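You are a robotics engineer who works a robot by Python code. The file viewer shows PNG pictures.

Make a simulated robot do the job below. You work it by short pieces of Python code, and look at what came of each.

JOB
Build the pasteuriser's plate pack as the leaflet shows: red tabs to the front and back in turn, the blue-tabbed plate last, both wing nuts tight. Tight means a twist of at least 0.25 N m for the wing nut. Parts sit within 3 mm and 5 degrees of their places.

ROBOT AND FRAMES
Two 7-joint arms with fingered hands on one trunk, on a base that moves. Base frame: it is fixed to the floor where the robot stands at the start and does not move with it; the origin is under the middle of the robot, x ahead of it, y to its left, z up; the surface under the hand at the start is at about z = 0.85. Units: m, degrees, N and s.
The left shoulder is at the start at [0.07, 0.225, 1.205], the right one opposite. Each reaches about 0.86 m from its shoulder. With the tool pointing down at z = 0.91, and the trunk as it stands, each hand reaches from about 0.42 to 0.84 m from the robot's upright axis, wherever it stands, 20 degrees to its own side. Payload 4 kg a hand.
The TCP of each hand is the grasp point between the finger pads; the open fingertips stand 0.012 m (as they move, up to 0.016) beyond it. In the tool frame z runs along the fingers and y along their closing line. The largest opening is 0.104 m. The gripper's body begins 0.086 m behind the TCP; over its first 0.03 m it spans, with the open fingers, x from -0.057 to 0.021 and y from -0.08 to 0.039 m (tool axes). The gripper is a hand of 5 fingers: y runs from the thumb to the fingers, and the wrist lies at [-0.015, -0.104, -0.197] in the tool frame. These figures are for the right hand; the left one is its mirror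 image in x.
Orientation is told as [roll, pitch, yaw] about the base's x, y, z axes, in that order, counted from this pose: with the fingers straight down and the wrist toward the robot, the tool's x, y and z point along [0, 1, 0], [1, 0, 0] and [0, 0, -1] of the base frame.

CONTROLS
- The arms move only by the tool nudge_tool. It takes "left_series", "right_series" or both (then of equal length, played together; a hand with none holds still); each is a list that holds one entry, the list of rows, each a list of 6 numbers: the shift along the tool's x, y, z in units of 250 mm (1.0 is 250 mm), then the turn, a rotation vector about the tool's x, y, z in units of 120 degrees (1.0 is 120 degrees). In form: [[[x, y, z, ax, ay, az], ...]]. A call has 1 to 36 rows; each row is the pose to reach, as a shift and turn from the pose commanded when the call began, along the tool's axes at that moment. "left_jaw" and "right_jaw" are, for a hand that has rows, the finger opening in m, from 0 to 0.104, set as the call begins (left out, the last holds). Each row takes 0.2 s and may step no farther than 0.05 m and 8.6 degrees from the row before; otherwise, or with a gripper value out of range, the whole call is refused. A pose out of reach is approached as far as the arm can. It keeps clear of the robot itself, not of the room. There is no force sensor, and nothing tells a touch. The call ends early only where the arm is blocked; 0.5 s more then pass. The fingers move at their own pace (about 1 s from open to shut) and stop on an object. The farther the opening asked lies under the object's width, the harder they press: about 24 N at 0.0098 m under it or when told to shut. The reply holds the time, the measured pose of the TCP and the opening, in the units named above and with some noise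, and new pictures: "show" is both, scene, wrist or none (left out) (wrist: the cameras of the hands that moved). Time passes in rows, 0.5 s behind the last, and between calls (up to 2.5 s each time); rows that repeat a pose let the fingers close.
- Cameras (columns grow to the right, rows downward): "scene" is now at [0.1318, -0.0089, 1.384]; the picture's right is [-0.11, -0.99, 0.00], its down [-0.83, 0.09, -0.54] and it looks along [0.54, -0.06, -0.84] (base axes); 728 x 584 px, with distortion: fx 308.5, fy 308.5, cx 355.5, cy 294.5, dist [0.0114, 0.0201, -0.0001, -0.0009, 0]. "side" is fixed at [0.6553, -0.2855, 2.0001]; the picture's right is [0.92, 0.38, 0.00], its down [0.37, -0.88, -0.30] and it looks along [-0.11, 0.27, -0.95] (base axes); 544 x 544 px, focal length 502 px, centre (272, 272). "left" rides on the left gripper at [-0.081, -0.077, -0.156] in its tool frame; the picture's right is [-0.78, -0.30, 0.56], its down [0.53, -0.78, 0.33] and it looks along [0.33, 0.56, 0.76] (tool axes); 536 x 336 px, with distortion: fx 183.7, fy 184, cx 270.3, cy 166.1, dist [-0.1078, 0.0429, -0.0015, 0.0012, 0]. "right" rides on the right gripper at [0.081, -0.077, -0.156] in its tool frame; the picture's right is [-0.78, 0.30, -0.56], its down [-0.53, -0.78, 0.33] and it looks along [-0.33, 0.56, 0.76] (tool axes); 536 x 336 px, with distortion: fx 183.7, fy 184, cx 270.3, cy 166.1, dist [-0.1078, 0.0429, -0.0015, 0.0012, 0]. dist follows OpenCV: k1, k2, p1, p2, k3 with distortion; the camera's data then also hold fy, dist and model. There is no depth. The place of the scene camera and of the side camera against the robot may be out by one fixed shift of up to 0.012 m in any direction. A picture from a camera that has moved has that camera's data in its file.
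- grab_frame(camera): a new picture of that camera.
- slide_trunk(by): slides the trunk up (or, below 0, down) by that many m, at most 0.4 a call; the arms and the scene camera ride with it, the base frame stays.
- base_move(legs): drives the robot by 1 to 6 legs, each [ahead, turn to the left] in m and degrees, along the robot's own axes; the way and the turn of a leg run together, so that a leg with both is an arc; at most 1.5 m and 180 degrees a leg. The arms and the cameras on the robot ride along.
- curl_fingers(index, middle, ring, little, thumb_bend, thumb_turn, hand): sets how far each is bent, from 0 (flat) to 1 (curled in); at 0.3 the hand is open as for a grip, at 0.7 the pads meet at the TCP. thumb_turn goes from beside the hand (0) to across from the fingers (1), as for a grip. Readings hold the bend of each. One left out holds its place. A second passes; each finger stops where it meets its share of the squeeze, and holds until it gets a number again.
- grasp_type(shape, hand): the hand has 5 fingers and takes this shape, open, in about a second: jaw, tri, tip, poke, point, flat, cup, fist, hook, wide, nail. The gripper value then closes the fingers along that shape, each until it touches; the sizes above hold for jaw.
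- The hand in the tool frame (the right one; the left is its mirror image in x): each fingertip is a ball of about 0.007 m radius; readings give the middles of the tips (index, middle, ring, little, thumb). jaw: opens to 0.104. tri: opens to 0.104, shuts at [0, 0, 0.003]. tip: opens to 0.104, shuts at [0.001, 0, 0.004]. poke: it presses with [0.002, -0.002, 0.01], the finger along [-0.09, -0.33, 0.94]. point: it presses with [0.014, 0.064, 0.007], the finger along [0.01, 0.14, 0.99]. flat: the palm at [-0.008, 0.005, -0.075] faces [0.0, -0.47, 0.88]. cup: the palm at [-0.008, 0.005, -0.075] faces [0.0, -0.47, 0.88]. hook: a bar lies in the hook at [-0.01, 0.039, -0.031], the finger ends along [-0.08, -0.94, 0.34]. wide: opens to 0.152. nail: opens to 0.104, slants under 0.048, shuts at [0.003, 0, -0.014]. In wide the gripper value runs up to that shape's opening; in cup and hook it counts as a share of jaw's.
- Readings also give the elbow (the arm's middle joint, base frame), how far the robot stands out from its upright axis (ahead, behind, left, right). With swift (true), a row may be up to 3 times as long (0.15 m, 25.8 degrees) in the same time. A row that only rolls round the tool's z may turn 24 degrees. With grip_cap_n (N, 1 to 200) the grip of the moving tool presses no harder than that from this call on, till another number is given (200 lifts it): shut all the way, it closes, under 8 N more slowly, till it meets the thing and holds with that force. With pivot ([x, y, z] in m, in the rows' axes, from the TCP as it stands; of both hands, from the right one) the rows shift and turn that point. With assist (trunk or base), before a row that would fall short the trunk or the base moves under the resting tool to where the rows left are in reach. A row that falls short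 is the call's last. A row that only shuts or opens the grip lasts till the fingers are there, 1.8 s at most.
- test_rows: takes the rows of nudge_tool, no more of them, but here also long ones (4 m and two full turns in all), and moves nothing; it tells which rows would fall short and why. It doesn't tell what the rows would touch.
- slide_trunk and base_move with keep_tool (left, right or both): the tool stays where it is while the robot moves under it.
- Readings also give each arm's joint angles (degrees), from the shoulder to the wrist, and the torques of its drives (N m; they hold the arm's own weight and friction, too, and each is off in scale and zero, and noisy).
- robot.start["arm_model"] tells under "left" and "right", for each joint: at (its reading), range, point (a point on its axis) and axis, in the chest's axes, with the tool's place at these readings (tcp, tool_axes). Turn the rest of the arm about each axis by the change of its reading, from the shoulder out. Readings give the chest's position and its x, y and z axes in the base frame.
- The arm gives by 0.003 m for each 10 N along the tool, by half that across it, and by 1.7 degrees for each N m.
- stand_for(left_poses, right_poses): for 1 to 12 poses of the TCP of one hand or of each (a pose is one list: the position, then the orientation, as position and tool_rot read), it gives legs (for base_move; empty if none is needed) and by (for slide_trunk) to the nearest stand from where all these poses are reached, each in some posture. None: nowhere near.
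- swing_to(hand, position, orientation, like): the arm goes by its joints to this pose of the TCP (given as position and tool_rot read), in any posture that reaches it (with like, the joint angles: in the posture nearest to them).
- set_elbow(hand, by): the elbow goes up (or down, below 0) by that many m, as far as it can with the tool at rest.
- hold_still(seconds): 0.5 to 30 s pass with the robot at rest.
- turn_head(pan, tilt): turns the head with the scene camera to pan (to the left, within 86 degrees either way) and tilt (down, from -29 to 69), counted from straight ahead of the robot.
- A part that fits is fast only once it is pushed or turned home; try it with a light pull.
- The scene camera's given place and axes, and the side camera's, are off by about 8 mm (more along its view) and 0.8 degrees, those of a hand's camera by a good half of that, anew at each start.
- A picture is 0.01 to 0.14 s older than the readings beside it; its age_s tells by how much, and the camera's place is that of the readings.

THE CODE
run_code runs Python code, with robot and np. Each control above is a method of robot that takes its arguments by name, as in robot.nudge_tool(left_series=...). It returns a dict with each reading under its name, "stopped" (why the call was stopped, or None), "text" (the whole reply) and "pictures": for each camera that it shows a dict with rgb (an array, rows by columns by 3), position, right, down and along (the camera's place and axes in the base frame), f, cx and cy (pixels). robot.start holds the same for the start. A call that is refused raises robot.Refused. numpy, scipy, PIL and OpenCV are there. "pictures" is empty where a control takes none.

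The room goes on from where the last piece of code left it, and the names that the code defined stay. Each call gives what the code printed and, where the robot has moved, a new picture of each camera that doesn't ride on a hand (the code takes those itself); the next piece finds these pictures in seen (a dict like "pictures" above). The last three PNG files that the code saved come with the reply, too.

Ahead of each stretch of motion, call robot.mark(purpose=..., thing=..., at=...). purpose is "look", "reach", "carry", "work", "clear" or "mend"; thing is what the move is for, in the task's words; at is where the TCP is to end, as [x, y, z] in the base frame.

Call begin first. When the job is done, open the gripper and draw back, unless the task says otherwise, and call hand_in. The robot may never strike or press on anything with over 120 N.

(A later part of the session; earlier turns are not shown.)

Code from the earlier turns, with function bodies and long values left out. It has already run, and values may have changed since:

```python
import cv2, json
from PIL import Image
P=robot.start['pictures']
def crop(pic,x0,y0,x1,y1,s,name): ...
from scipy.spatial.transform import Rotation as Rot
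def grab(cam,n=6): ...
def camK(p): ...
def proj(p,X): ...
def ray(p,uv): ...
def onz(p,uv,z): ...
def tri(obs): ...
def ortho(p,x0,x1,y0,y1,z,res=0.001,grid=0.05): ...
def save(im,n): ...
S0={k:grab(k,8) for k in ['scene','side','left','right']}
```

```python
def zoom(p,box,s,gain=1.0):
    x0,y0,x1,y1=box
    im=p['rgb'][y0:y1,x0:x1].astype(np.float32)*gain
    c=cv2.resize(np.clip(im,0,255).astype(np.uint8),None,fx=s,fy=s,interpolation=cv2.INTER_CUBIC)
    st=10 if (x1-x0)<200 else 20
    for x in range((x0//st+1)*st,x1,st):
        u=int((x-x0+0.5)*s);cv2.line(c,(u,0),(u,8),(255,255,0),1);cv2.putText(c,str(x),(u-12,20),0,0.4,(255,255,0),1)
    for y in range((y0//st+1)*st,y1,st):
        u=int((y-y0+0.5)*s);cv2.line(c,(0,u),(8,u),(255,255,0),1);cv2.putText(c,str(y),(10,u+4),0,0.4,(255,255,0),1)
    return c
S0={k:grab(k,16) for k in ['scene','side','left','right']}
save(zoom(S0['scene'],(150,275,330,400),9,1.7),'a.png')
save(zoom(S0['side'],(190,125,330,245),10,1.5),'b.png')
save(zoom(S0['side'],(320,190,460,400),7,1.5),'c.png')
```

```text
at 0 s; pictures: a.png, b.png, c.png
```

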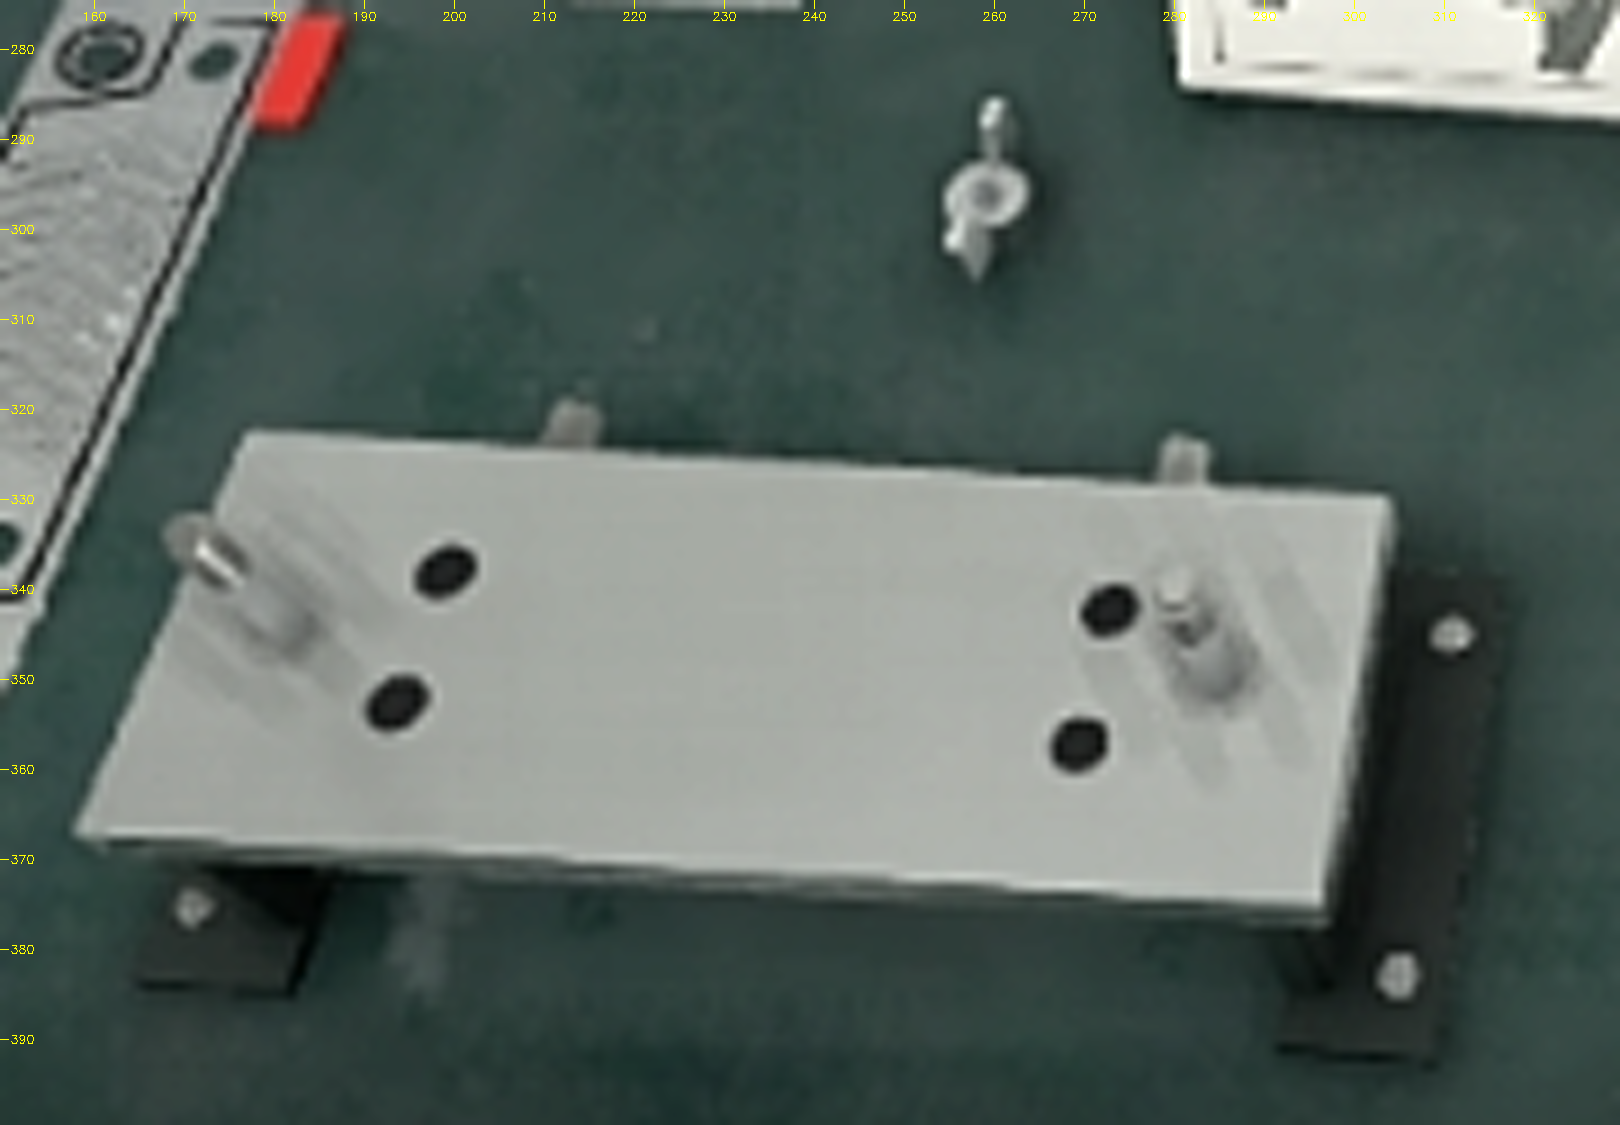

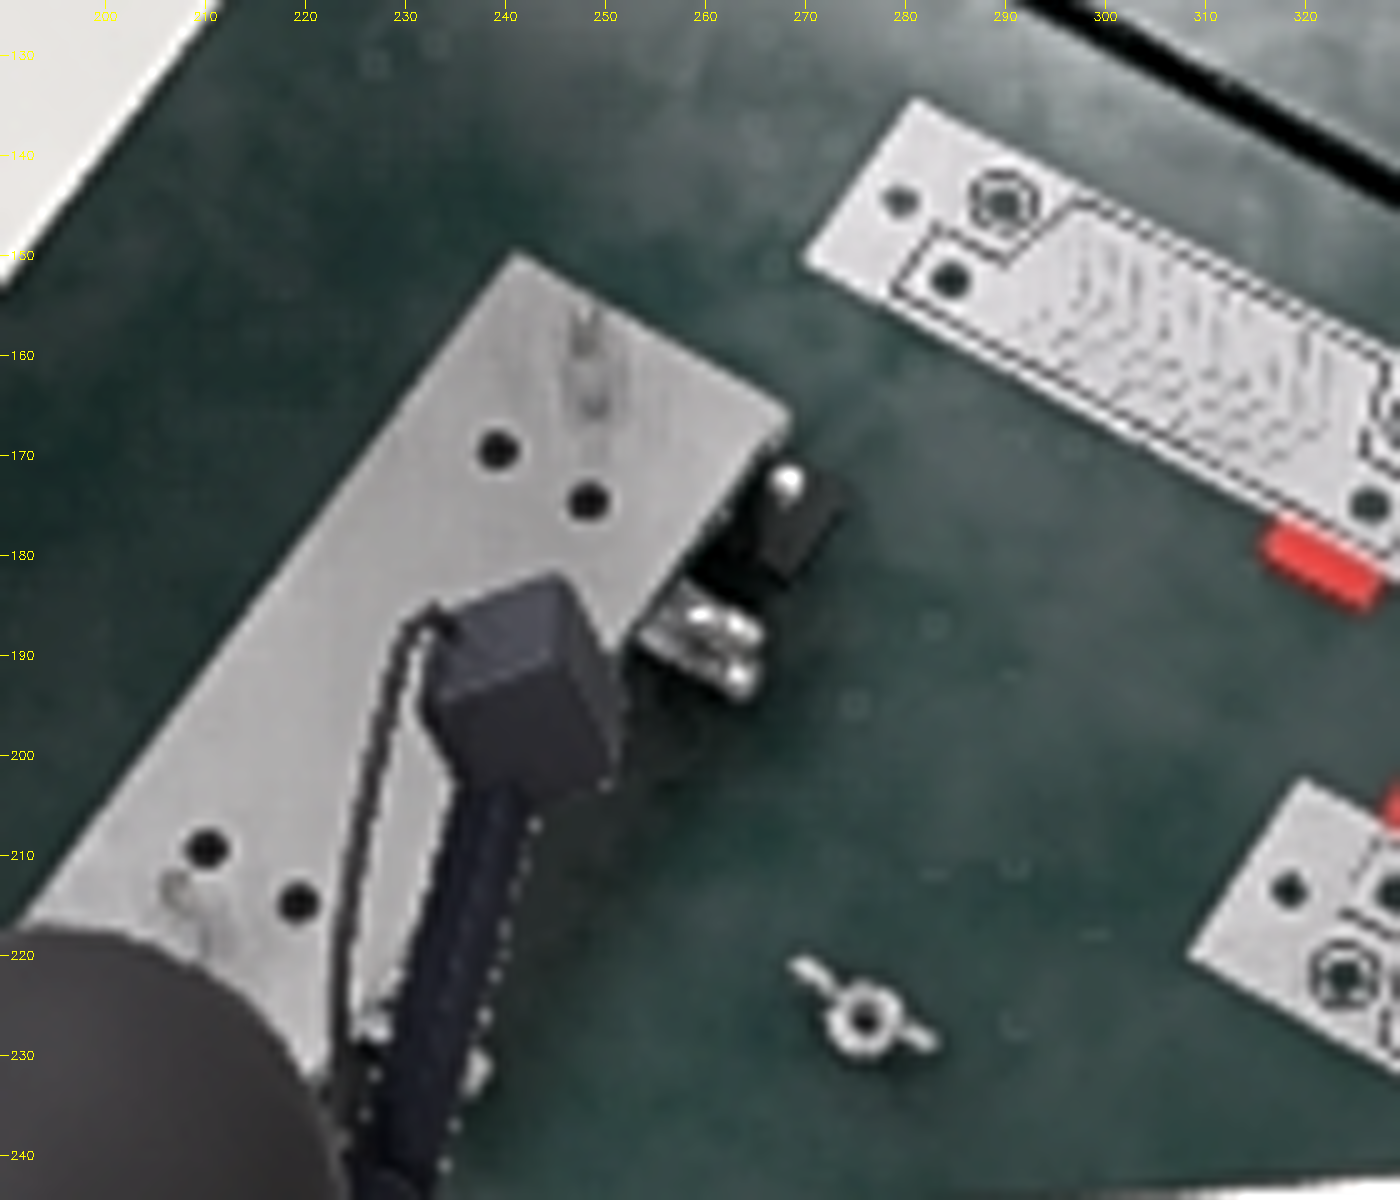

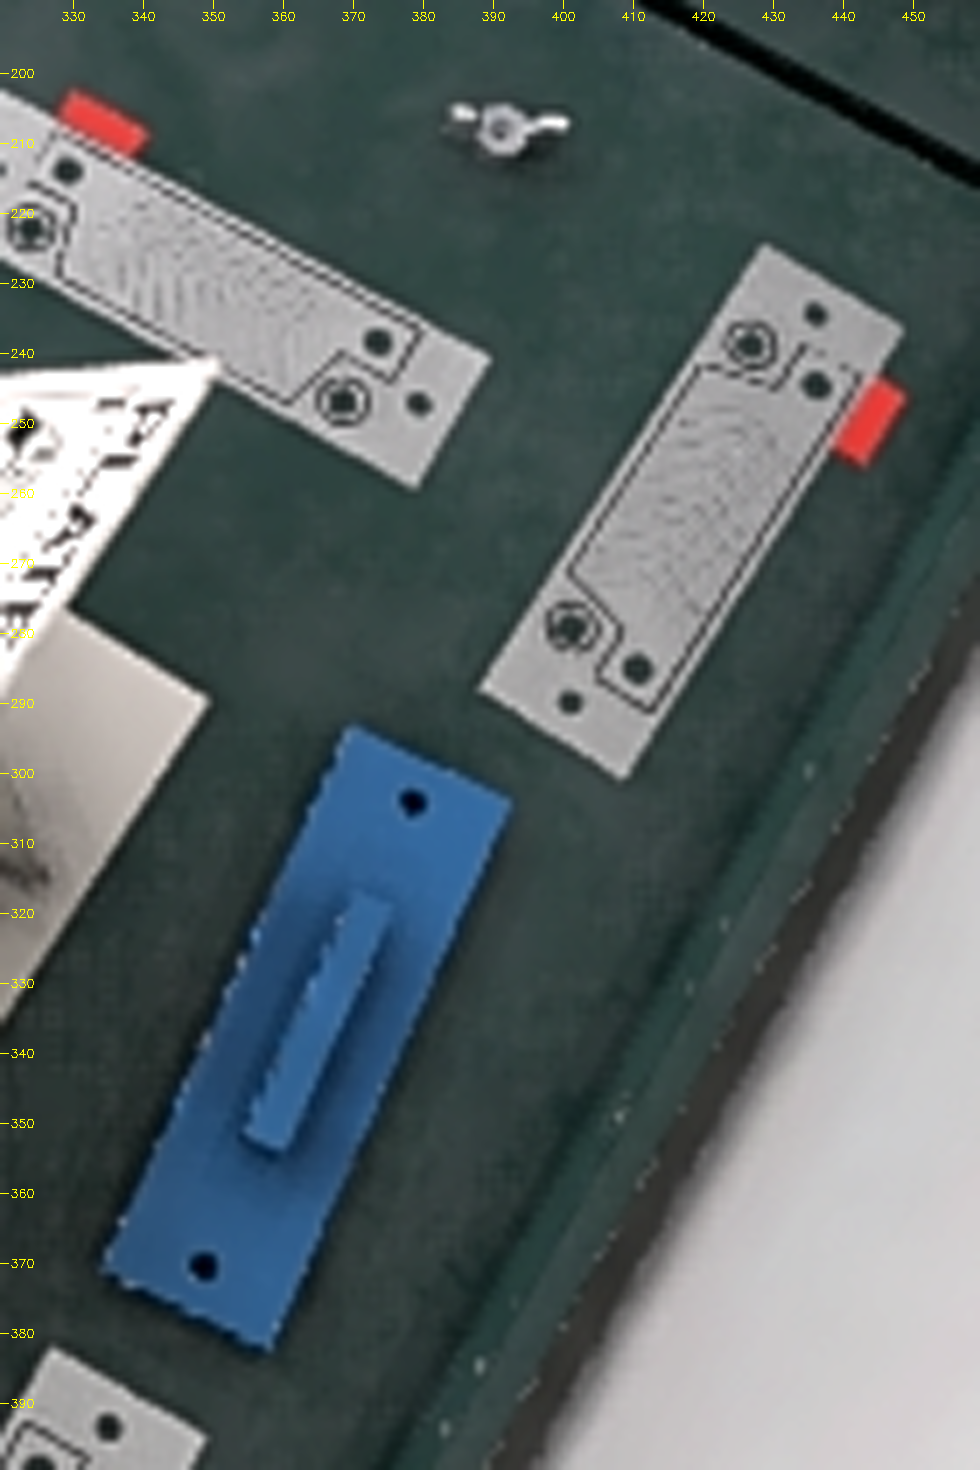

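```python
from scipy.optimize import least_squares
def gray(p): return p['rgb'].astype(np.float32).mean(2)
def blob(p,uv,rad=3.0,it=5,sign=-1):
    g=gray(p);uv=np.array(uv,float)
    for _ in range(it):
        x0,y0=int(round(uv[0])),int(round(uv[1]));R=int(np.ceil(rad))+2
        ys,xs=np.mgrid[y0-R:y0+R+1,x0-R:x0+R+1]
        pa=g[ys,xs]*sign
        d=np.hypot(xs-uv[0],ys-uv[1]);m=np.clip(rad+0.5-d,0,1)
        bg=np.median(pa[(d>rad-0.7)&(d<rad+0.7)]);pk=pa[d<rad].max()
        w=np.clip(pa-(bg+0.25*(pk-bg)),0,None)*m
        uv=np.array([(w*xs).sum(),(w*ys).sum()])/w.sum()
    return uv
def o2w(px,py): return np.array([0.85-py*0.0008,0.5-px*0.0008,0.85])
feat={
 'scene':{'A1':(202,345),'A2':(168,555),'A3':(213,376),'A4':(189,530),'B1':(347,353),'B2':(380,143),'B3':(336,321),'B4':(360,168),
          'E2':(1133,442),'E4':(1154,417),'E3':(1180,265),'F1':(927,591),'F2':(889,805),
          'P1':(306,550),'P2':(300,586),'P3':(477,580),'P4':(471,617)},
 'side':{'A1':(192,347),'A2':(160,559),'A3':(204,378),'A4':(180,533),'B1':(339,355),'B2':(371,143),'B3':(327,323),'B4':(351,169),
          'E2':(1130,439),'E4':(1151,414),'E3':(1177,260),'E1':(1166,229),'F1':(916,600),'F2':(878,813),
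          'P1':(298,609),'P2':(293,643),'P3':(461,637),'P4':(455,671),'C2':(474,41),'G1':(541,88),'G2':(755,103),'D2':(830,117),'D1':(1041,144),'D3':(1010,157),'D4':(856,136)},
 'left':{'A1':(210,350),'A2':(178,565),'A3':(222,382),'A4':(198,538),'B1':(358,357),'B2':(391,145),'B3':(347,326),'B4':(370,170),
          'P1':(364,600),'P2':(357,638),'G1':(570,80),'C2':(494,42)}}
OBS={}
for c in feat:
    for n,(px,py) in feat[c].items():
        uv=proj(S0[c],o2w(px,py))[0]
        rad={'scene':3.6,'side':2.9,'left':2.8}[c]
        if n[0]=='P': rad+=1.5
        if n in('B2','B4','C2') and c!='side': rad=2.4
        OBS[(c,n)]=blob(S0[c],uv,rad)
for n,uv in {'B1':(88/3,474/3),'B3':(114/3,439/3),'B4':(307/3,345/3),'B2':(346/3,342/3),'C1':(350/3,205/3)}.items():
    OBS[('right',n)]=blob(S0['right'],np.array(uv)-0.33,4 if n in('B1','B3') else 2.4)
OBS[('side','C1')]=blob(S0['side'],(435.8,234.4),2.9)
OBS[('scene','C1')]=blob(S0['scene'],(216.4,186.2),2.2)
for c in ['scene','side','left','right']:
    im=cv2.resize(S0[c]['rgb'],None,fx=3,fy=3,interpolation=cv2.INTER_CUBIC)
    for (cc,n),uv in OBS.items():
        if cc==c: cv2.circle(im,tuple(np.round((uv+0.5)*3-0.5).astype(int).tolist()),1,(255,255,0),-1)
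    if c!='right': save(im,c+'.png')
names=sorted(set(n for c,n in OBS))
for n in names:
    o=[(S0[c],uv) for (c,m),uv in OBS.items() if m==n]
    if len(o)>1: X,r=tri(o);print(n,X.round(4),[p['name'] for p,_ in o],r)
```

```text
A1 [0.5698 0.3357 0.8573] ['scene', 'side', 'left'] [array([-0.6, -0.7]), array([-2. ,  1.9]), array([-2.1,  0.1])]
A2 [0.4018 0.3602 0.8606] ['scene', 'side', 'left'] [array([-1. , -0.5]), array([-2.3,  1.5]), array([-2.6, -0.9])]
A3 [0.545  0.3262 0.8576] ['scene', 'side', 'left'] [array([-0.6, -0.6]), array([-2. ,  1.7]), array([-2.2, -0.1])]
A4 [0.4224 0.344  0.8602] ['scene', 'side', 'left'] [array([-0.9, -0.6]), array([-2.2,  1.5]), array([-2.5, -0.7])]
B1 [0.5657 0.2199 0.8582] ['scene', 'side', 'left', 'right'] [array([-0.2, -1.7]), array([-1.4,  1.8]), array([-3.2, -0.1]), array([-2.6,  2.5])]
B2 [0.7326 0.1944 0.8579] ['scene', 'side', 'left', 'right'] [array([-0.4, -1.6]), array([-1.6,  1.6]), array([-2.4,  0.3]), array([-0.5,  1.6])]
B3 [0.5903 0.2294 0.8569] ['scene', 'side', 'left', 'right'] [array([-0.4, -1.9]), array([-1.5,  1.9]), array([-3.1,  0.2]), array([-1.7,  2.4])]
B4 [0.7121 0.2105 0.8579] ['scene', 'side', 'left', 'right'] [array([-0.3, -1.6]), array([-1.6,  1.6]), array([-2.5,  0.2]), array([-0.5,  1.7])]
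C1 [0.8533 0.2835 0.8526] ['right', 'side', 'scene'] [array([-0.3,  0.7]), array([-0.1,  1.3]), array([-1.5, -0.9])]
C2 [0.8124 0.1122 0.8612] ['side', 'left'] [array([-2.2,  1.1]), array([-2. , -0.2])]
E2 [ 0.4975 -0.4052  0.8491] ['scene', 'side'] [array([-0.8, -0.2]), array([-0.7,  0.4])]
E3 [ 0.6408 -0.4434  0.8492] ['scene', 'side'] [array([-0.9, -0.2]), array([-0.8,  0.6])]
E4 [ 0.5176 -0.4224  0.8473] ['scene', 'side'] [array([-0.9, -0.3]), array([-0.8,  0.5])]
F1 [ 0.3718 -0.2344  0.8629] ['scene', 'side'] [array([-0.9, -0.3]), array([-0.6,  0.4])]
F2 [ 0.2051 -0.2048  0.864 ] ['scene', 'side'] [array([-0.9, -0.5]), array([-0.6,  0.2])]
G1 [0.7734 0.0568 0.8707] ['side', 'left'] [array([-2.3,  1. ]), array([-2.3, -0.2])]
P1 [0.3761 0.222  0.9214] ['scene', 'side', 'left'] [array([-0.8, -1.7]), array([-2.7,  1.2]), array([-4.1, -0.7])]
P2 [0.3508 0.226  0.9222] ['scene', 'side', 'left'] [array([-0.9, -1.7]), array([-2.7,  1.1]), array([-4.6, -1.2])]
P3 [0.3591 0.1078 0.9078] ['scene', 'side'] [array([-2. , -0.3]), array([-0.7,  1.2])]
P4 [0.3314 0.1105 0.9119] ['scene', 'side'] [array([-1.6, -0.3]), array([-0.5,  0.9])]
at 0 s; pictures: side.png, left.png
```

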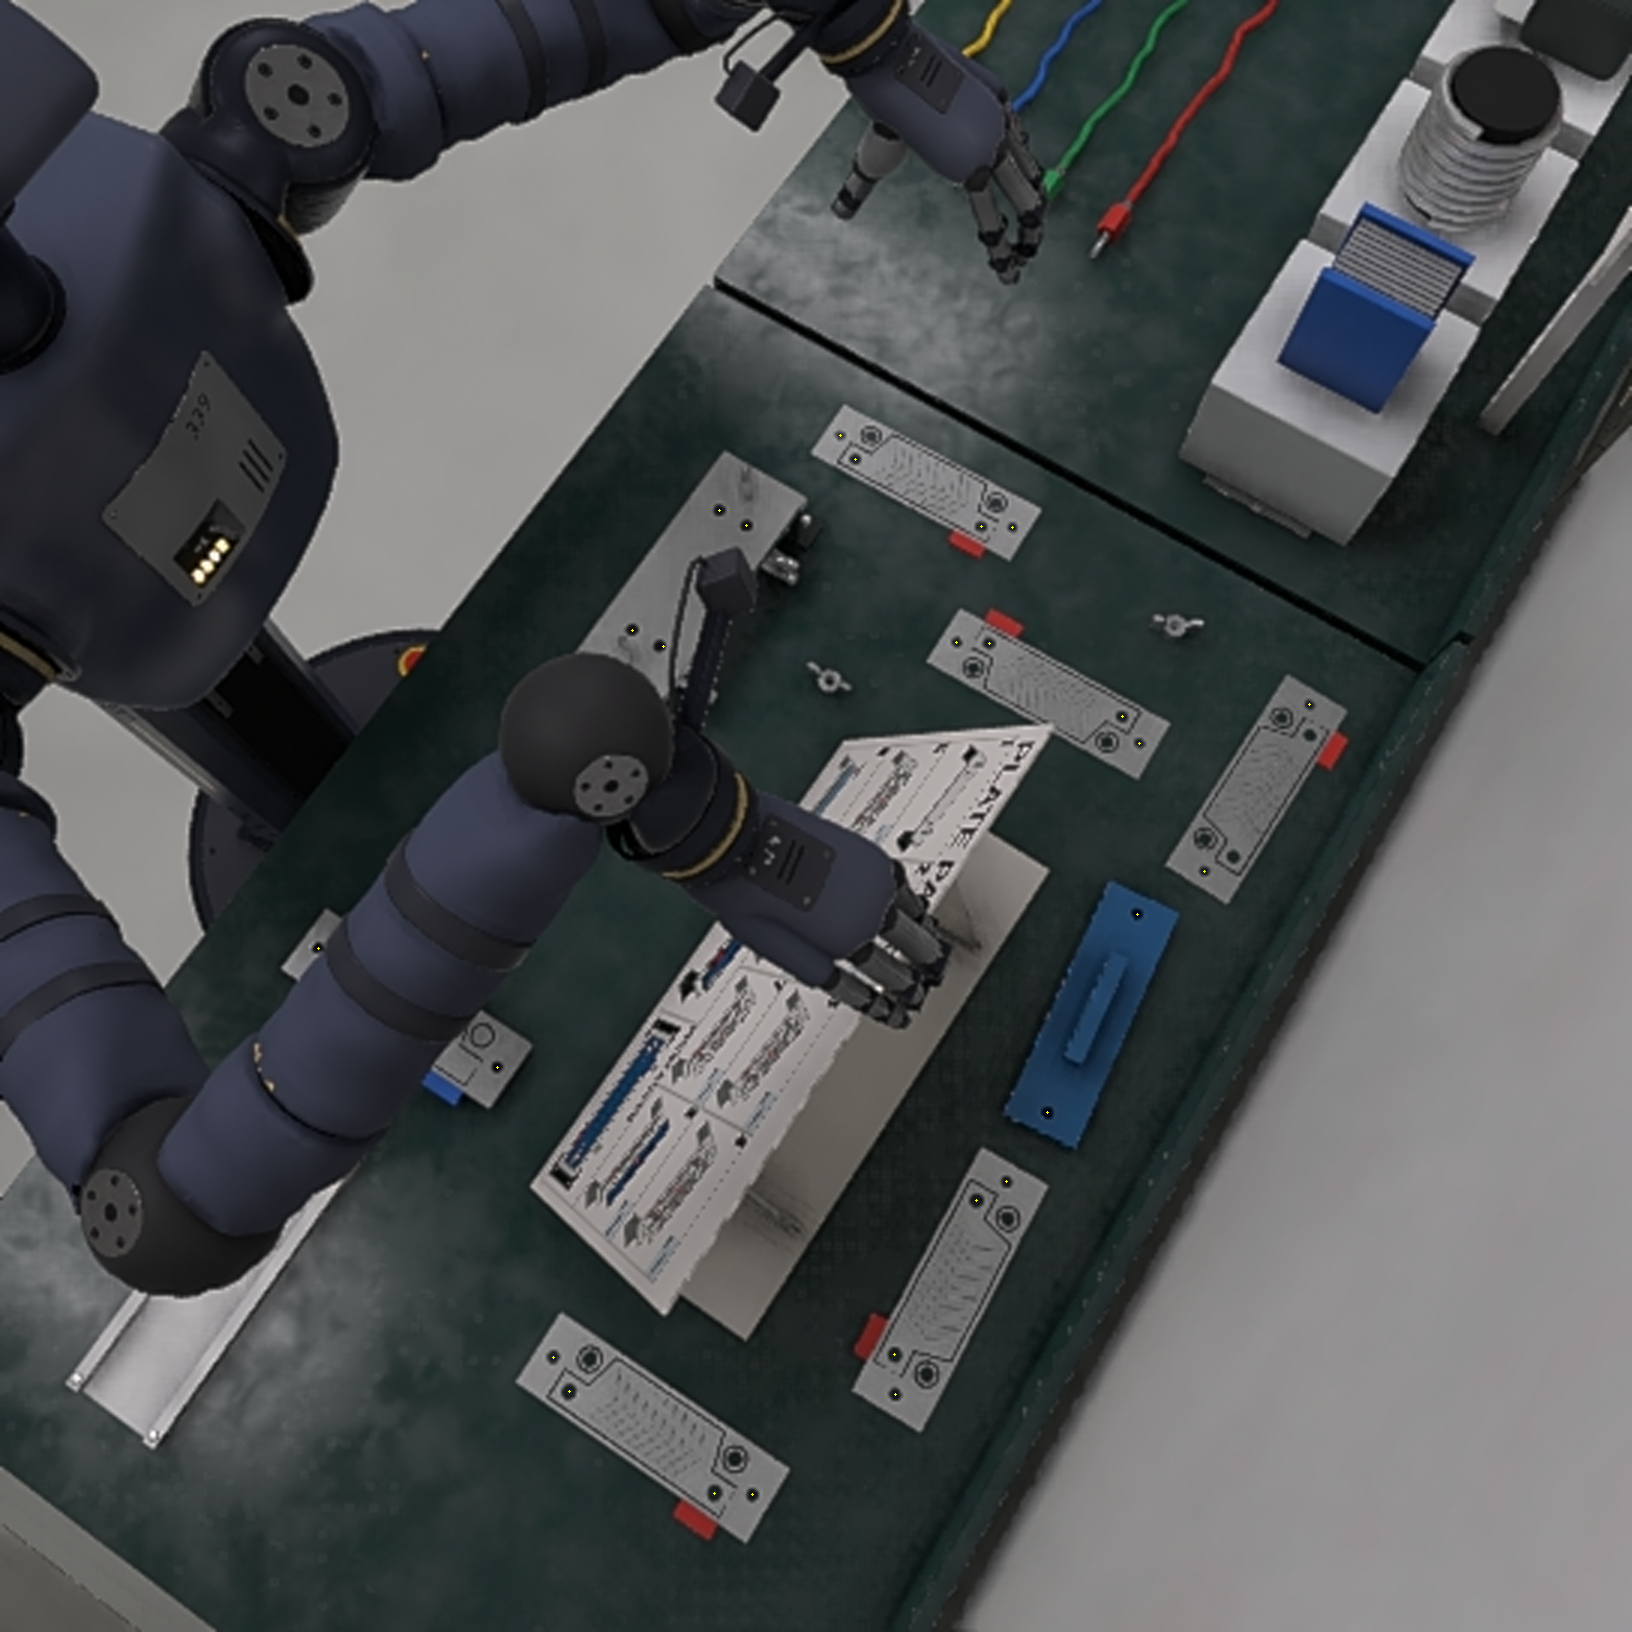

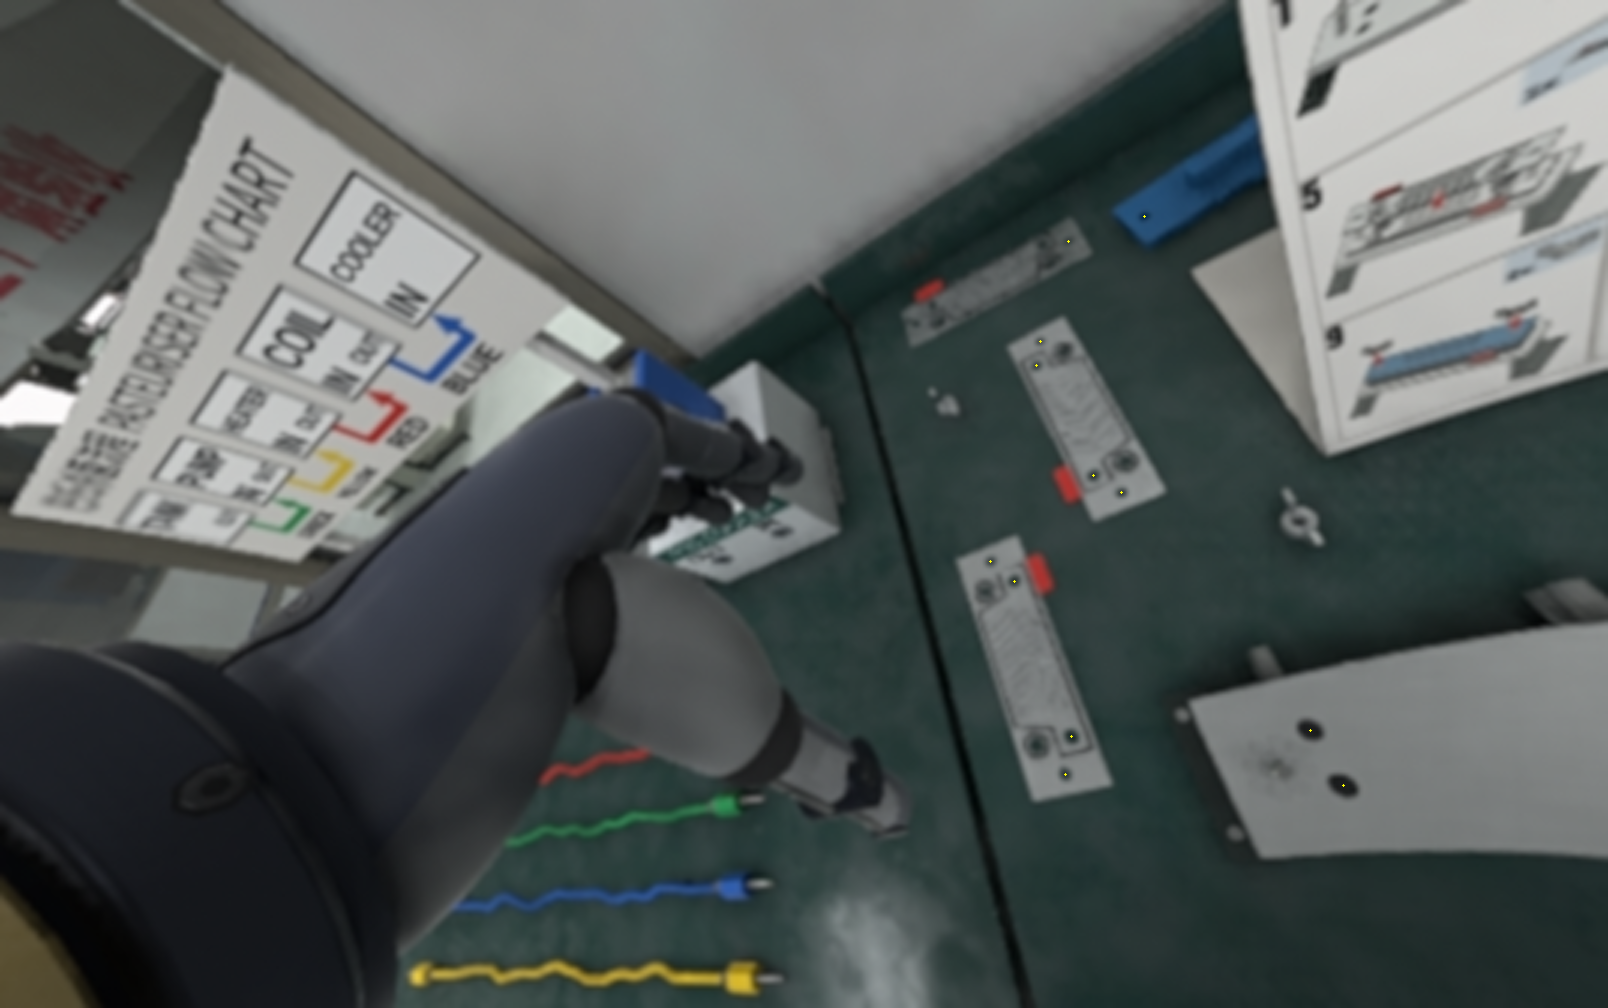

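```python
OBS[('side','P3')]=blob(S0['side'],(219.2,214.7),2.9)
OBS[('side','P4')]=blob(S0['side'],(210.2,209.3),2.9)
CORR={k:np.zeros(6) for k in ['scene','side','left','right']}
def cor(p,c=None):
    c=CORR[p['name']] if c is None else c
    K,d,R,pos=camK(p)
    q=dict(p);R2=Rot.from_rotvec(c[3:]).as_matrix()@R
    q['right'],q['down'],q['along']=R2;q['position']=pos+R.T@c[:3]
    return q
# plate-local coordinates: u toward tab end, v to the left of u (tab on -v)
def pl(pose,uv):
    x,y,th,z=pose;c,s=np.cos(th),np.sin(th)
    return np.array([x+c*uv[0]-s*uv[1],y+s*uv[0]+c*uv[1],z])
init={'A':(0.486,0.348,-8),'B':(0.65,0.207,172),'C':(0.833,0.198,78),'D':(0.745,-0.248,-97),'E':(0.58,-0.42,-10),'F':(0.29,-0.22,-10),'G':(0.772,-0.018,86),'P':(0.355,0.167,81)}
def unpack(v):
    C={k:v[6*i:6*i+6] for i,k in enumerate(['scene','side','left','right'])}
    zt,zF,zG,zP,h,a,b=v[24:31]
    poses={}
    for i,k in enumerate(init):
        x,y,th=v[31+3*i:34+3*i];poses[k]=(x,y,th,{'F':zF,'G':zG,'P':zP}.get(k,zt))
    loc={'1':(h,0),'2':(-h,0),'3':(a,-b),'4':(-a,-b)}
    locP={'1':(a,-b),'2':(a,b),'3':(-a,-b),'4':(-a,b)}
    return C,poses,loc,locP
def res(v):
    C,poses,loc,locP=unpack(v);r=[]
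    cams={k:cor(S0[k],C[k]) for k in C}
    for (c,n),uv in OBS.items():
        X=pl(poses[n[0]],(locP if n[0]=='P' else loc)[n[1]])
        r+=list((proj(cams[c],X)[0]-uv)/0.2)
    for k in C:
        sp,sr=(0.007,0.5) if k in('scene','side') else (0.003,0.3)
        r+=list(C[k][:3]/sp)+list(C[k][3:]/np.radians(sr))
    r.append((v[24]-0.852)/0.005)
    return np.array(r)
v0=np.r_[np.zeros(24),0.852,0.865,0.86,0.91,0.085,0.062,0.013,np.array([[a,b,np.radians(c)] for a,b,c in init.values()]).ravel()]
s=least_squares(res,v0,loss='soft_l1',x_scale='jac')
C,poses,loc,locP=unpack(s.x)
print(np.abs(s.fun[:2*len(OBS)]).mean()*0.2,np.abs(s.fun[:2*len(OBS)]).max()*0.2)
for k in C: print(k,(C[k][:3]*1000).round(1),np.degrees(C[k][3:]).round(2)); CORR[k]=C[k].copy()
for k,p in poses.items(): print(k,np.round([p[0],p[1],np.degrees(p[2]),p[3]],4))
print(loc)
cov=np.linalg.inv(s.jac.T@s.jac);print(np.sqrt(np.diag(cov))[24:37].round(4))
sc,sd,lf,rt=[cor(S0[k]) for k in ['scene','side','left','right']]
print('leaflet TL',tri([(sc,(269,118)),(sd,(350.8,241.2)),(rt,(142.7,93))]))
print('leaflet TR',tri([(sc,(532,130.7)),(sd,(222,437.5)),(rt,(338.5,265))]))
print('leaflet BL',tri([(sc,(280.7,284.5)),(sd,(280.5,246.7)),(rt,(78.7,210.5))]))
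print('leaflet BR',tri([(sc,(485.6,299.4)),(sd,(176.5,395))]))
print('rod L top',tri([(sc,(170.8,334.3)),(sd,(248,156.5))]))
print('rod R top',tri([(sc,(280,339.7)),(sd,(207,212.3))]))
print('nut1',tri([(sc,(259.2,296.2)),(sd,(276,226.3)),(lf,(432.5,173.3))]))
print('nut2',tri([(sc,(199.8,217)),(sd,(391.2,208.1))]))
for u in (1,-1): print(pl(poses['P'],(u*loc['1'][0],0)),proj(sc,pl(poses['P'],(u*loc['1'][0],0))))
print('base corners',onz(sc,[(177,322.3),(303.8,329.6),(296.6,375),(157.8,367)],poses['P'][3]))
print('A corners',onz(sd,[(281,134),(269.7,150.7)],poses['A'][3]), 'C',onz(sd,[(428.6,224.2),(448.8,236.6),(408.8,301.2),(387.7,288)],poses['A'][3]))
```

```text
0.05678514873617997 0.5639387579990967
scene [ 1.9 -5.7 -0.1] [ 0.01 -0.    0.39]
side [-0.2  3.6  2.7] [0.17 0.01 0.14]
left [-1.7  1.4 10.5] [-0.32  0.17  0.19]
right [ 2.1  2.8 -1.5] [ 0.17 -0.12  0.03]
A [ 0.4905  0.3483 -8.6433  0.8539]
B [  0.6527   0.2069 171.4113   0.8539]
C [ 0.8355  0.1959 78.3511  0.8539]
D [  0.7481  -0.2537 -97.2472   0.8539]
E [ 0.5863 -0.4229 -9.5887  0.8539]
F [ 0.2936 -0.2252 -9.6938  0.8651]
G [ 7.74100e-01 -2.74000e-02  8.60809e+01  8.62200e-01]
P [ 0.3582  0.164  80.3196  0.9127]
{'1': (np.float64(0.08472175249149332), 0), '2': (np.float64(-0.08472175249149332), 0), '3': (np.float64(0.06184441408480709), np.float64(-0.012968064648774837)), '4': (np.float64(-0.06184441408480709), np.float64(-0.012968064648774837))}
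[0.0042 0.0042 0.0043 0.0039 0.0006 0.0004 0.0001 0.0033 0.0035 0.0044
 0.0035 0.0032 0.0042]
leaflet TL (array([0.66447234, 0.07385706, 1.11664791]), [array([-0.3,  0. ]), array([-0.2,  0. ]), array([0.4, 0. ])])
leaflet TR (array([ 0.58559212, -0.33739289,  1.11704983]), [array([-0.2, -0.7]), array([-0.9,  0.4]), array([-0.6, -0.4])])
leaflet BL (array([0.51612446, 0.10209892, 0.85788204]), [array([0.4, 0. ]), array([ 0.1, -0.1]), array([-0.4, -0. ])])
leaflet BR (array([ 0.43667078, -0.30854513,  0.85894442]), [array([-0.3, -0.1]), array([-0.3,  0.1])])
rod L top (array([0.37191413, 0.24699993, 0.95253125]), [array([-0.3, -0. ]), array([-0. ,  0.2])])
rod R top (array([0.34384414, 0.08049367, 0.95526274]), [array([-0.1, -0. ]), array([-0. ,  0.1])])
nut1 (array([0.48678779, 0.14375408, 0.86472562]), [array([-0.2,  0.1]), array([0.1, 0.1]), array([ 0.2, -0.1])])
nut2 (array([0.72899621, 0.29760725, 0.86363915]), [array([-0.2, -0. ]), array([-0. ,  0.1])])
[0.37245915 0.24753283 0.91274805] [[182.4489716  344.51036279]]
[0.34396698 0.080502   0.91274805] [[285.13055987 350.51627954]]
base corners [[0.41551183 0.26474735 0.91274805]
 [0.37883437 0.04968446 0.91274805]
 [0.30106221 0.06194309 0.91274805]
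 [0.33758129 0.27764646 0.91274805]]
A corners [[0.3978469  0.39149939 0.85392129]
 [0.38974702 0.33491686 0.85392129]] C [[0.82804984 0.29762931 0.85392129]
 [0.88320108 0.28546537 0.85392129]
 [0.84383067 0.09384256 0.85392129]
 [0.78795715 0.10512819 0.85392129]]
at 0 s; pictures: none, as the robot has not moved
```

```python
AM=robot.start['arm_model']
R0=np.array([[0,1,0],[1,0,0],[0,0,-1.]]).T
def rpy2R(rpy): return Rot.from_euler('xyz',rpy,degrees=True).as_matrix()@R0
def R2rpy(R): return Rot.from_matrix(R@R0.T).as_euler('xyz',degrees=True)
def Rz(d): return Rot.from_euler('z',d,degrees=True).as_matrix()
class Arm:
    def __init__(s,h):
        m=AM[h];s.h=h;s.q0=np.radians(m['at']);s.lim=np.radians(m['range']);s.p=np.array(m['point'],float);s.a=np.array(m['axis'],float)
        s.a/=np.linalg.norm(s.a,axis=1,keepdims=True)
        s.t=np.array(m['tcp'],float);R=np.array(m['tool_axes'],float).T;u,_,vt=np.linalg.svd(R);s.R=u@vt
    def fk(s,q):
        R=np.eye(3);t=np.zeros(3);P=[];A=[]
        for i in range(7):
            P.append(R@s.p[i]+t);A.append(R@s.a[i])
            Ri=cv2.Rodrigues(s.a[i]*(q[i]-s.q0[i]))[0]
            t=t+R@(s.p[i]-Ri@s.p[i]);R=R@Ri
        return R@s.t+t,R@s.R,np.array(P),np.array(A)
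    def ik(s,p,R,q,it=60,mid=0.0):
        q=q.copy();c=s.lim.mean(1);w=(s.lim[:,1]-s.lim[:,0])/2
        for k in range(it):
            t,Rt,P,A=s.fk(q)
            e=np.r_[p-t,0.25*cv2.Rodrigues(R@Rt.T)[0].ravel()]
            if np.linalg.norm(e)<2e-4 and (mid==0 or k>it-15): break
            J=np.vstack([np.cross(A,t-P).T,0.25*A.T])
            Jp=J.T@np.linalg.inv(J@J.T+2e-4*np.eye(6))
            dq=Jp@e
            if mid and k<=it-15: dq+=(np.eye(7)-Jp@J)@(-mid*((q-c)/w)**5)
            m=np.abs(dq).max()
            if m>0.3: dq*=0.3/m
            q=np.clip(q+dq,s.lim[:,0],s.lim[:,1])
        t,Rt,P,A=s.fk(q)
        e=np.r_[p-t,0.25*cv2.Rodrigues(R@Rt.T)[0].ravel()]
        return q,np.linalg.norm(e),P
ARM={h:Arm(h) for h in('left','right')}
def solve(h,pos,rpy,stand,q=None,mid=0.3):
    x,y,hd,zc=stand;Rc=Rz(hd);c=np.array([x,y,zc]);a=ARM[h]
    R=rpy2R(rpy) if np.ndim(rpy)==1 else rpy
    q,e,P=a.ik(Rc.T@(np.array(pos)-c),Rc.T@R,a.q0 if q is None else q,mid=mid)
    marg=np.degrees(np.minimum(q-a.lim[:,0],a.lim[:,1]-q))
    return q,e,P@Rc.T+c,marg
for h in ARM:
    a=ARM[h];t,R,Pp,A=a.fk(a.q0);print(h,np.linalg.norm(Pp[3]-Pp[1]),np.linalg.norm(Pp[5]-Pp[3]))
tg={'fixhi':((0.358,0.164,0.98),(0,0,-9.7)),'fixlo':((0.358,0.164,0.915),(0,0,-9.7)),'A':((0.4905,0.348,0.85),(0,0,-98.6)),'B':((0.653,0.207,0.85),(0,0,-98.6)),'C':((0.8355,0.196,0.85),(0,0,-11.6)),'F':((0.294,-0.225,0.865),(0,0,-99.7))}
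for hd in (0,-10,-20,10):
  for zc in (1.206,1.3,1.38,1.44):
    out=[]
    for n,(p,r) in tg.items():
        q,e,Pp,m=solve('left',p,r,(0,0,hd,zc));out.append('%s:%s'%(n,'--' if e>1e-3 else '%d(j%d)'%(m.min(),m.argmin()+1)))
    print(hd,zc,out)
for n,(p,r) in tg.items():
    print(n,robot.stand_for(left_poses=[list(p)+list(r)])['text'])
```

```text
left 0.3305983363539508 0.31068712557812883
right 0.3305700682154995 0.31067072601067514
0 1.206 ['fixhi:--', 'fixlo:--', 'A:30(j6)', 'B:14(j4)', 'C:--', 'F:19(j2)']
0 1.3 ['fixhi:--', 'fixlo:6(j4)', 'A:33(j6)', 'B:--', 'C:--', 'F:19(j2)']
0 1.38 ['fixhi:8(j4)', 'fixlo:18(j4)', 'A:35(j6)', 'B:--', 'C:--', 'F:17(j2)']
0 1.44 ['fixhi:17(j4)', 'fixlo:29(j4)', 'A:15(j4)', 'B:--', 'C:--', 'F:13(j2)']
-10 1.206 ['fixhi:--', 'fixlo:--', 'A:32(j6)', 'B:29(j6)', 'C:--', 'F:29(j2)']
-10 1.3 ['fixhi:--', 'fixlo:0(j4)', 'A:35(j6)', 'B:19(j4)', 'C:--', 'F:28(j2)']
-10 1.38 ['fixhi:3(j4)', 'fixlo:14(j4)', 'A:36(j6)', 'B:--', 'C:--', 'F:26(j2)']
-10 1.44 ['fixhi:13(j4)', 'fixlo:25(j4)', 'A:35(j4)', 'B:--', 'C:--', 'F:23(j2)']
-20 1.206 ['fixhi:--', 'fixlo:--', 'A:30(j6)', 'B:31(j6)', 'C:37(j4)', 'F:31(j4)']
-20 1.3 ['fixhi:--', 'fixlo:--', 'A:36(j6)', 'B:34(j6)', 'C:--', 'F:37(j2)']
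-20 1.38 ['fixhi:--', 'fixlo:10(j4)', 'A:37(j6)', 'B:--', 'C:--', 'F:35(j2)']
-20 1.44 ['fixhi:9(j4)', 'fixlo:22(j4)', 'A:38(j6)', 'B:--', 'C:--', 'F:32(j2)']
10 1.206 ['fixhi:--', 'fixlo:2(j4)', 'A:28(j6)', 'B:--', 'C:--', 'F:9(j2)']
10 1.3 ['fixhi:4(j4)', 'fixlo:12(j4)', 'A:31(j6)', 'B:--', 'C:--', 'F:9(j2)']
10 1.38 ['fixhi:14(j4)', 'fixlo:23(j4)', 'A:25(j4)', 'B:--', 'C:--', 'F:7(j2)']
10 1.44 ['fixhi:22(j4)', 'fixlo:34(j4)', 'A:--', 'B:--', 'C:--', 'F:3(j2)']
fixhi legs: [[-0.075, 0.0]]
by: 0.0
fixlo legs: []
by: 0.1
A legs: []
by: -0.1
B legs: [[0.15, 0.0]]
by: 0.0
C legs: [[0.15, 0.0], [0.0, -15.0]]
by: 0.0
F legs: []
by: 0.0
at 0 s; pictures: scene, side
```

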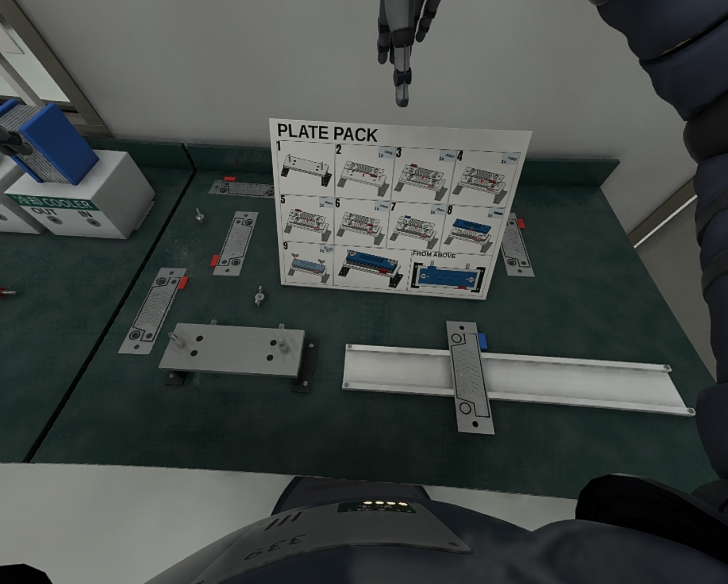

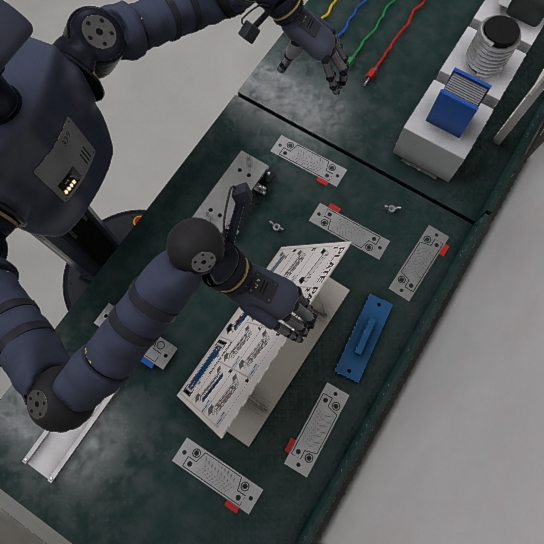

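```python
for i in range(3):
    r=robot.grab_frame(camera='left');print(r.keys(),r['pictures']['left']['position'],r['pictures']['left']['along'])
LAST=[robot.start]
CMD={h:(np.array(robot.start[h+'_position'],float),rpy2R([0,0,0])) for h in('left','right')}
def slerpR(Ra,Rb,s): return Ra@Rot.from_rotvec(Rot.from_matrix(Ra.T@Rb).as_rotvec()*s).as_matrix()
def asR(r): return rpy2R(r) if np.ndim(r)==1 else np.array(r)
def path(h,wps,v=0.04,w=7.5,start=None,smooth=True):
    # wps: list of (pos,rot[,v]); returns list of absolute poses
    p0,Ra=start if start else CMD[h];out=[]
    for wp in wps:
        p1=np.array(wp[0],float);Rb=Ra if wp[1] is None else asR(wp[1]);vv=wp[2] if len(wp)>2 else v
        ang=np.degrees(np.linalg.norm(Rot.from_matrix(Ra.T@Rb).as_rotvec()))
        n=max(1,int(np.ceil(max(np.linalg.norm(p1-p0)/vv,ang/w)-1e-6)))
        for i in range(1,n+1): out.append((p0+(p1-p0)*i/n,slerpR(Ra,Rb,i/n)))
        p0,Ra=p1,Rb
    return out
def rows_of(h,poses):
    p0,Ra=CMD[h]
    return [[float(x) for x in np.r_[Ra.T@(p-p0)/0.25,np.degrees(Rot.from_matrix(Ra.T@R).as_rotvec())/120]] for p,R in poses]
def rep(r,h,tips=False):
    p=np.array(r[h+'_position']);R=rpy2R(r[h+'_tool_rot'])
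    print('t',r['time'],h,'pos',p,'rot',r[h+'_tool_rot'],'gap',r[h+'_finger_gap'],'err mm',((p-CMD[h][0])*1000).round(1),'deg',np.degrees(Rot.from_matrix(R@CMD[h][1].T).as_rotvec()).round(1),'stopped',r['stopped'])
    print('   q',r[h+'_joint angles'],'elbow',r[h+'_elbow'],'chest',r['chest position'],'tq',r[h+'_joint torques'])
    if tips: print('   bend',r[h+'_bend'],'tips',r[h+'_fingertips'])
def sync(h,r=None):
    r=r or LAST[0];CMD[h]=(np.array(r[h+'_position'],float),rpy2R(r[h+'_tool_rot']))
def play(h,poses,jaw=None,tips=False,quiet=False,**kw):
    a={h+'_series':[rows_of(h,poses)]}
    if jaw is not None: a[h+'_jaw']=float(jaw)
    r=robot.nudge_tool(**a,**kw);LAST[0]=r;CMD[h]=poses[-1]
    if not quiet: rep(r,h,tips)
    if r['stopped']: print(r['text'][:600])
    return r
def move(h,wps,jaw=None,v=0.04,w=7.5,hold=0,**kw):
    ps=path(h,wps,v,w);ps+= [ps[-1]]*hold
    return play(h,ps,jaw,**kw)
def test(h,wps,v=0.04,w=7.5):
    r=robot.test_rows(**{h+'_series':[rows_of(h,path(h,wps,v,w))]});print(r['text'])
test('left',[((0.6,0.27,1.02),(0,0,-60)),((0.653,0.207,0.92),(0,0,-98.6)),((0.653,0.207,0.845),None)])
```

```text
dict_keys(['stopped', 'text', 'taken', 'pictures']) [0.3952 0.2657 1.3141] [ 0.5548  0.3339 -0.762 ]
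dict_keys(['stopped', 'text', 'taken', 'pictures']) [0.3952 0.2657 1.3141] [ 0.5548  0.3339 -0.762 ]
dict_keys(['stopped', 'text', 'taken', 'pictures']) [0.3952 0.2657 1.3141] [ 0.5548  0.3339 -0.762 ]
every row is in reach
left fingertips at the last pose, as now bent (base frame): [[0.638, 0.151, 0.844], [0.654, 0.147, 0.843], [0.671, 0.144, 0.847], [0.686, 0.144, 0.866], [0.661, 0.266, 0.845]]
at 0 s; pictures: scene, side
```

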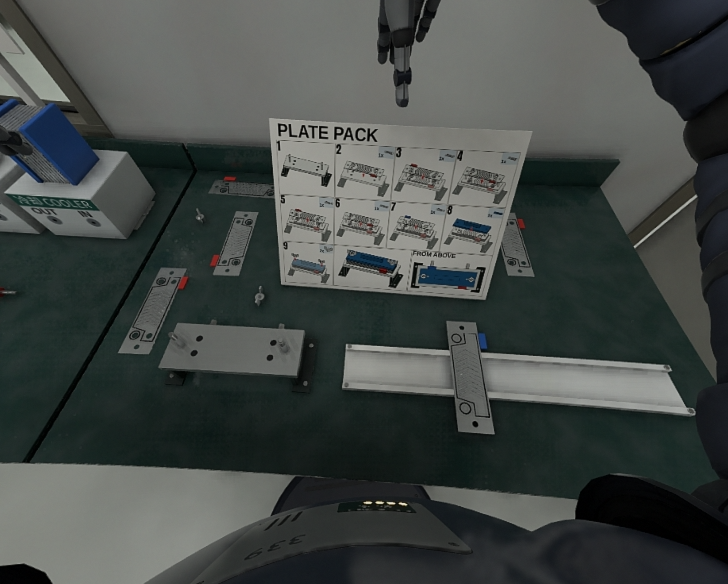

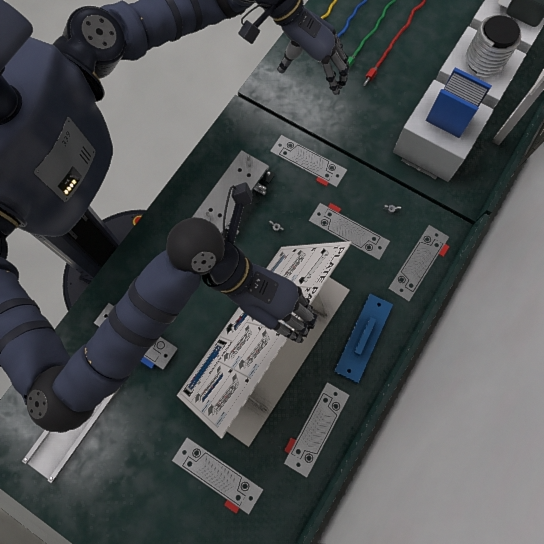

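```python
robot.mark(purpose='reach',thing='first red-tabbed plate',at=[0.653,0.207,0.845])
r=robot.grasp_type(shape='nail',hand='left');LAST[0]=r;rep(r,'left',True)
r=move('left',[((0.60,0.26,1.01),(0,0,-65)),((0.653,0.207,0.905),(0,0,-98.6))],jaw=0.068,tips=True)
V={}
V['B0']=grab('left',6);V['B0s']=grab('scene',6)
save(zoom(V['B0'],(0,0,536,336),3,1.3),'a.png')
save(zoom(V['B0s'],(130,120,330,300),6,1.6),'b.png')
```

```text
t 0.9 left pos [0.4729 0.3463 1.1573] rot [0.0, 0.0, 0.1] gap 0.1033 err mm [-0.1  0.1  0. ] deg [0.  0.  0.1] stopped None
   q [55.5, 59.7, -13.2, 118.8, 67.4, -109.7, 33.3] elbow [0.2225, 0.5082, 1.1257] chest [-0.0003, -0.0005, 1.2059] tq [11.89, 4.96, 4.0, -0.77, -0.37, 0.7, -0.05]
   bend [0.31, 0.9, 0.92, 0.92, 0.3, 0.97] tips [[-0.0013, 0.0566, 0.0027], [0.0095, -0.0038, -0.042], [0.0257, -0.0087, -0.0502], [0.0359, -0.0092, -0.0553], [-0.0002, -0.0595, 0.002]]
t 4.3 left pos [0.6523 0.2078 0.9061] rot [-0.3, 0.1, -98.6] gap 0.0671 err mm [-0.7  0.8  1.1] deg [0.1 0.3 0. ] stopped None
   q [68.8, 17.3, -39.2, 31.1, 79.2, -95.3, -92.7] elbow [0.3749, 0.3143, 1.1075] chest [-0.0007, -0.0014, 1.207] tq [19.92, 0.35, 2.21, 4.13, 0.67, 0.11, 0.07]
   bend [0.45, 0.93, 0.95, 0.96, 0.41, 1.0] tips [[0.0002, 0.0407, 0.0013], [0.009, -0.0023, -0.0475], [0.0251, -0.0067, -0.0555], [0.0367, -0.0079, -0.0625], [0.0015, -0.0422, 0.0003]]
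at 4 s; pictures: scene, side, a.png, b.png
```

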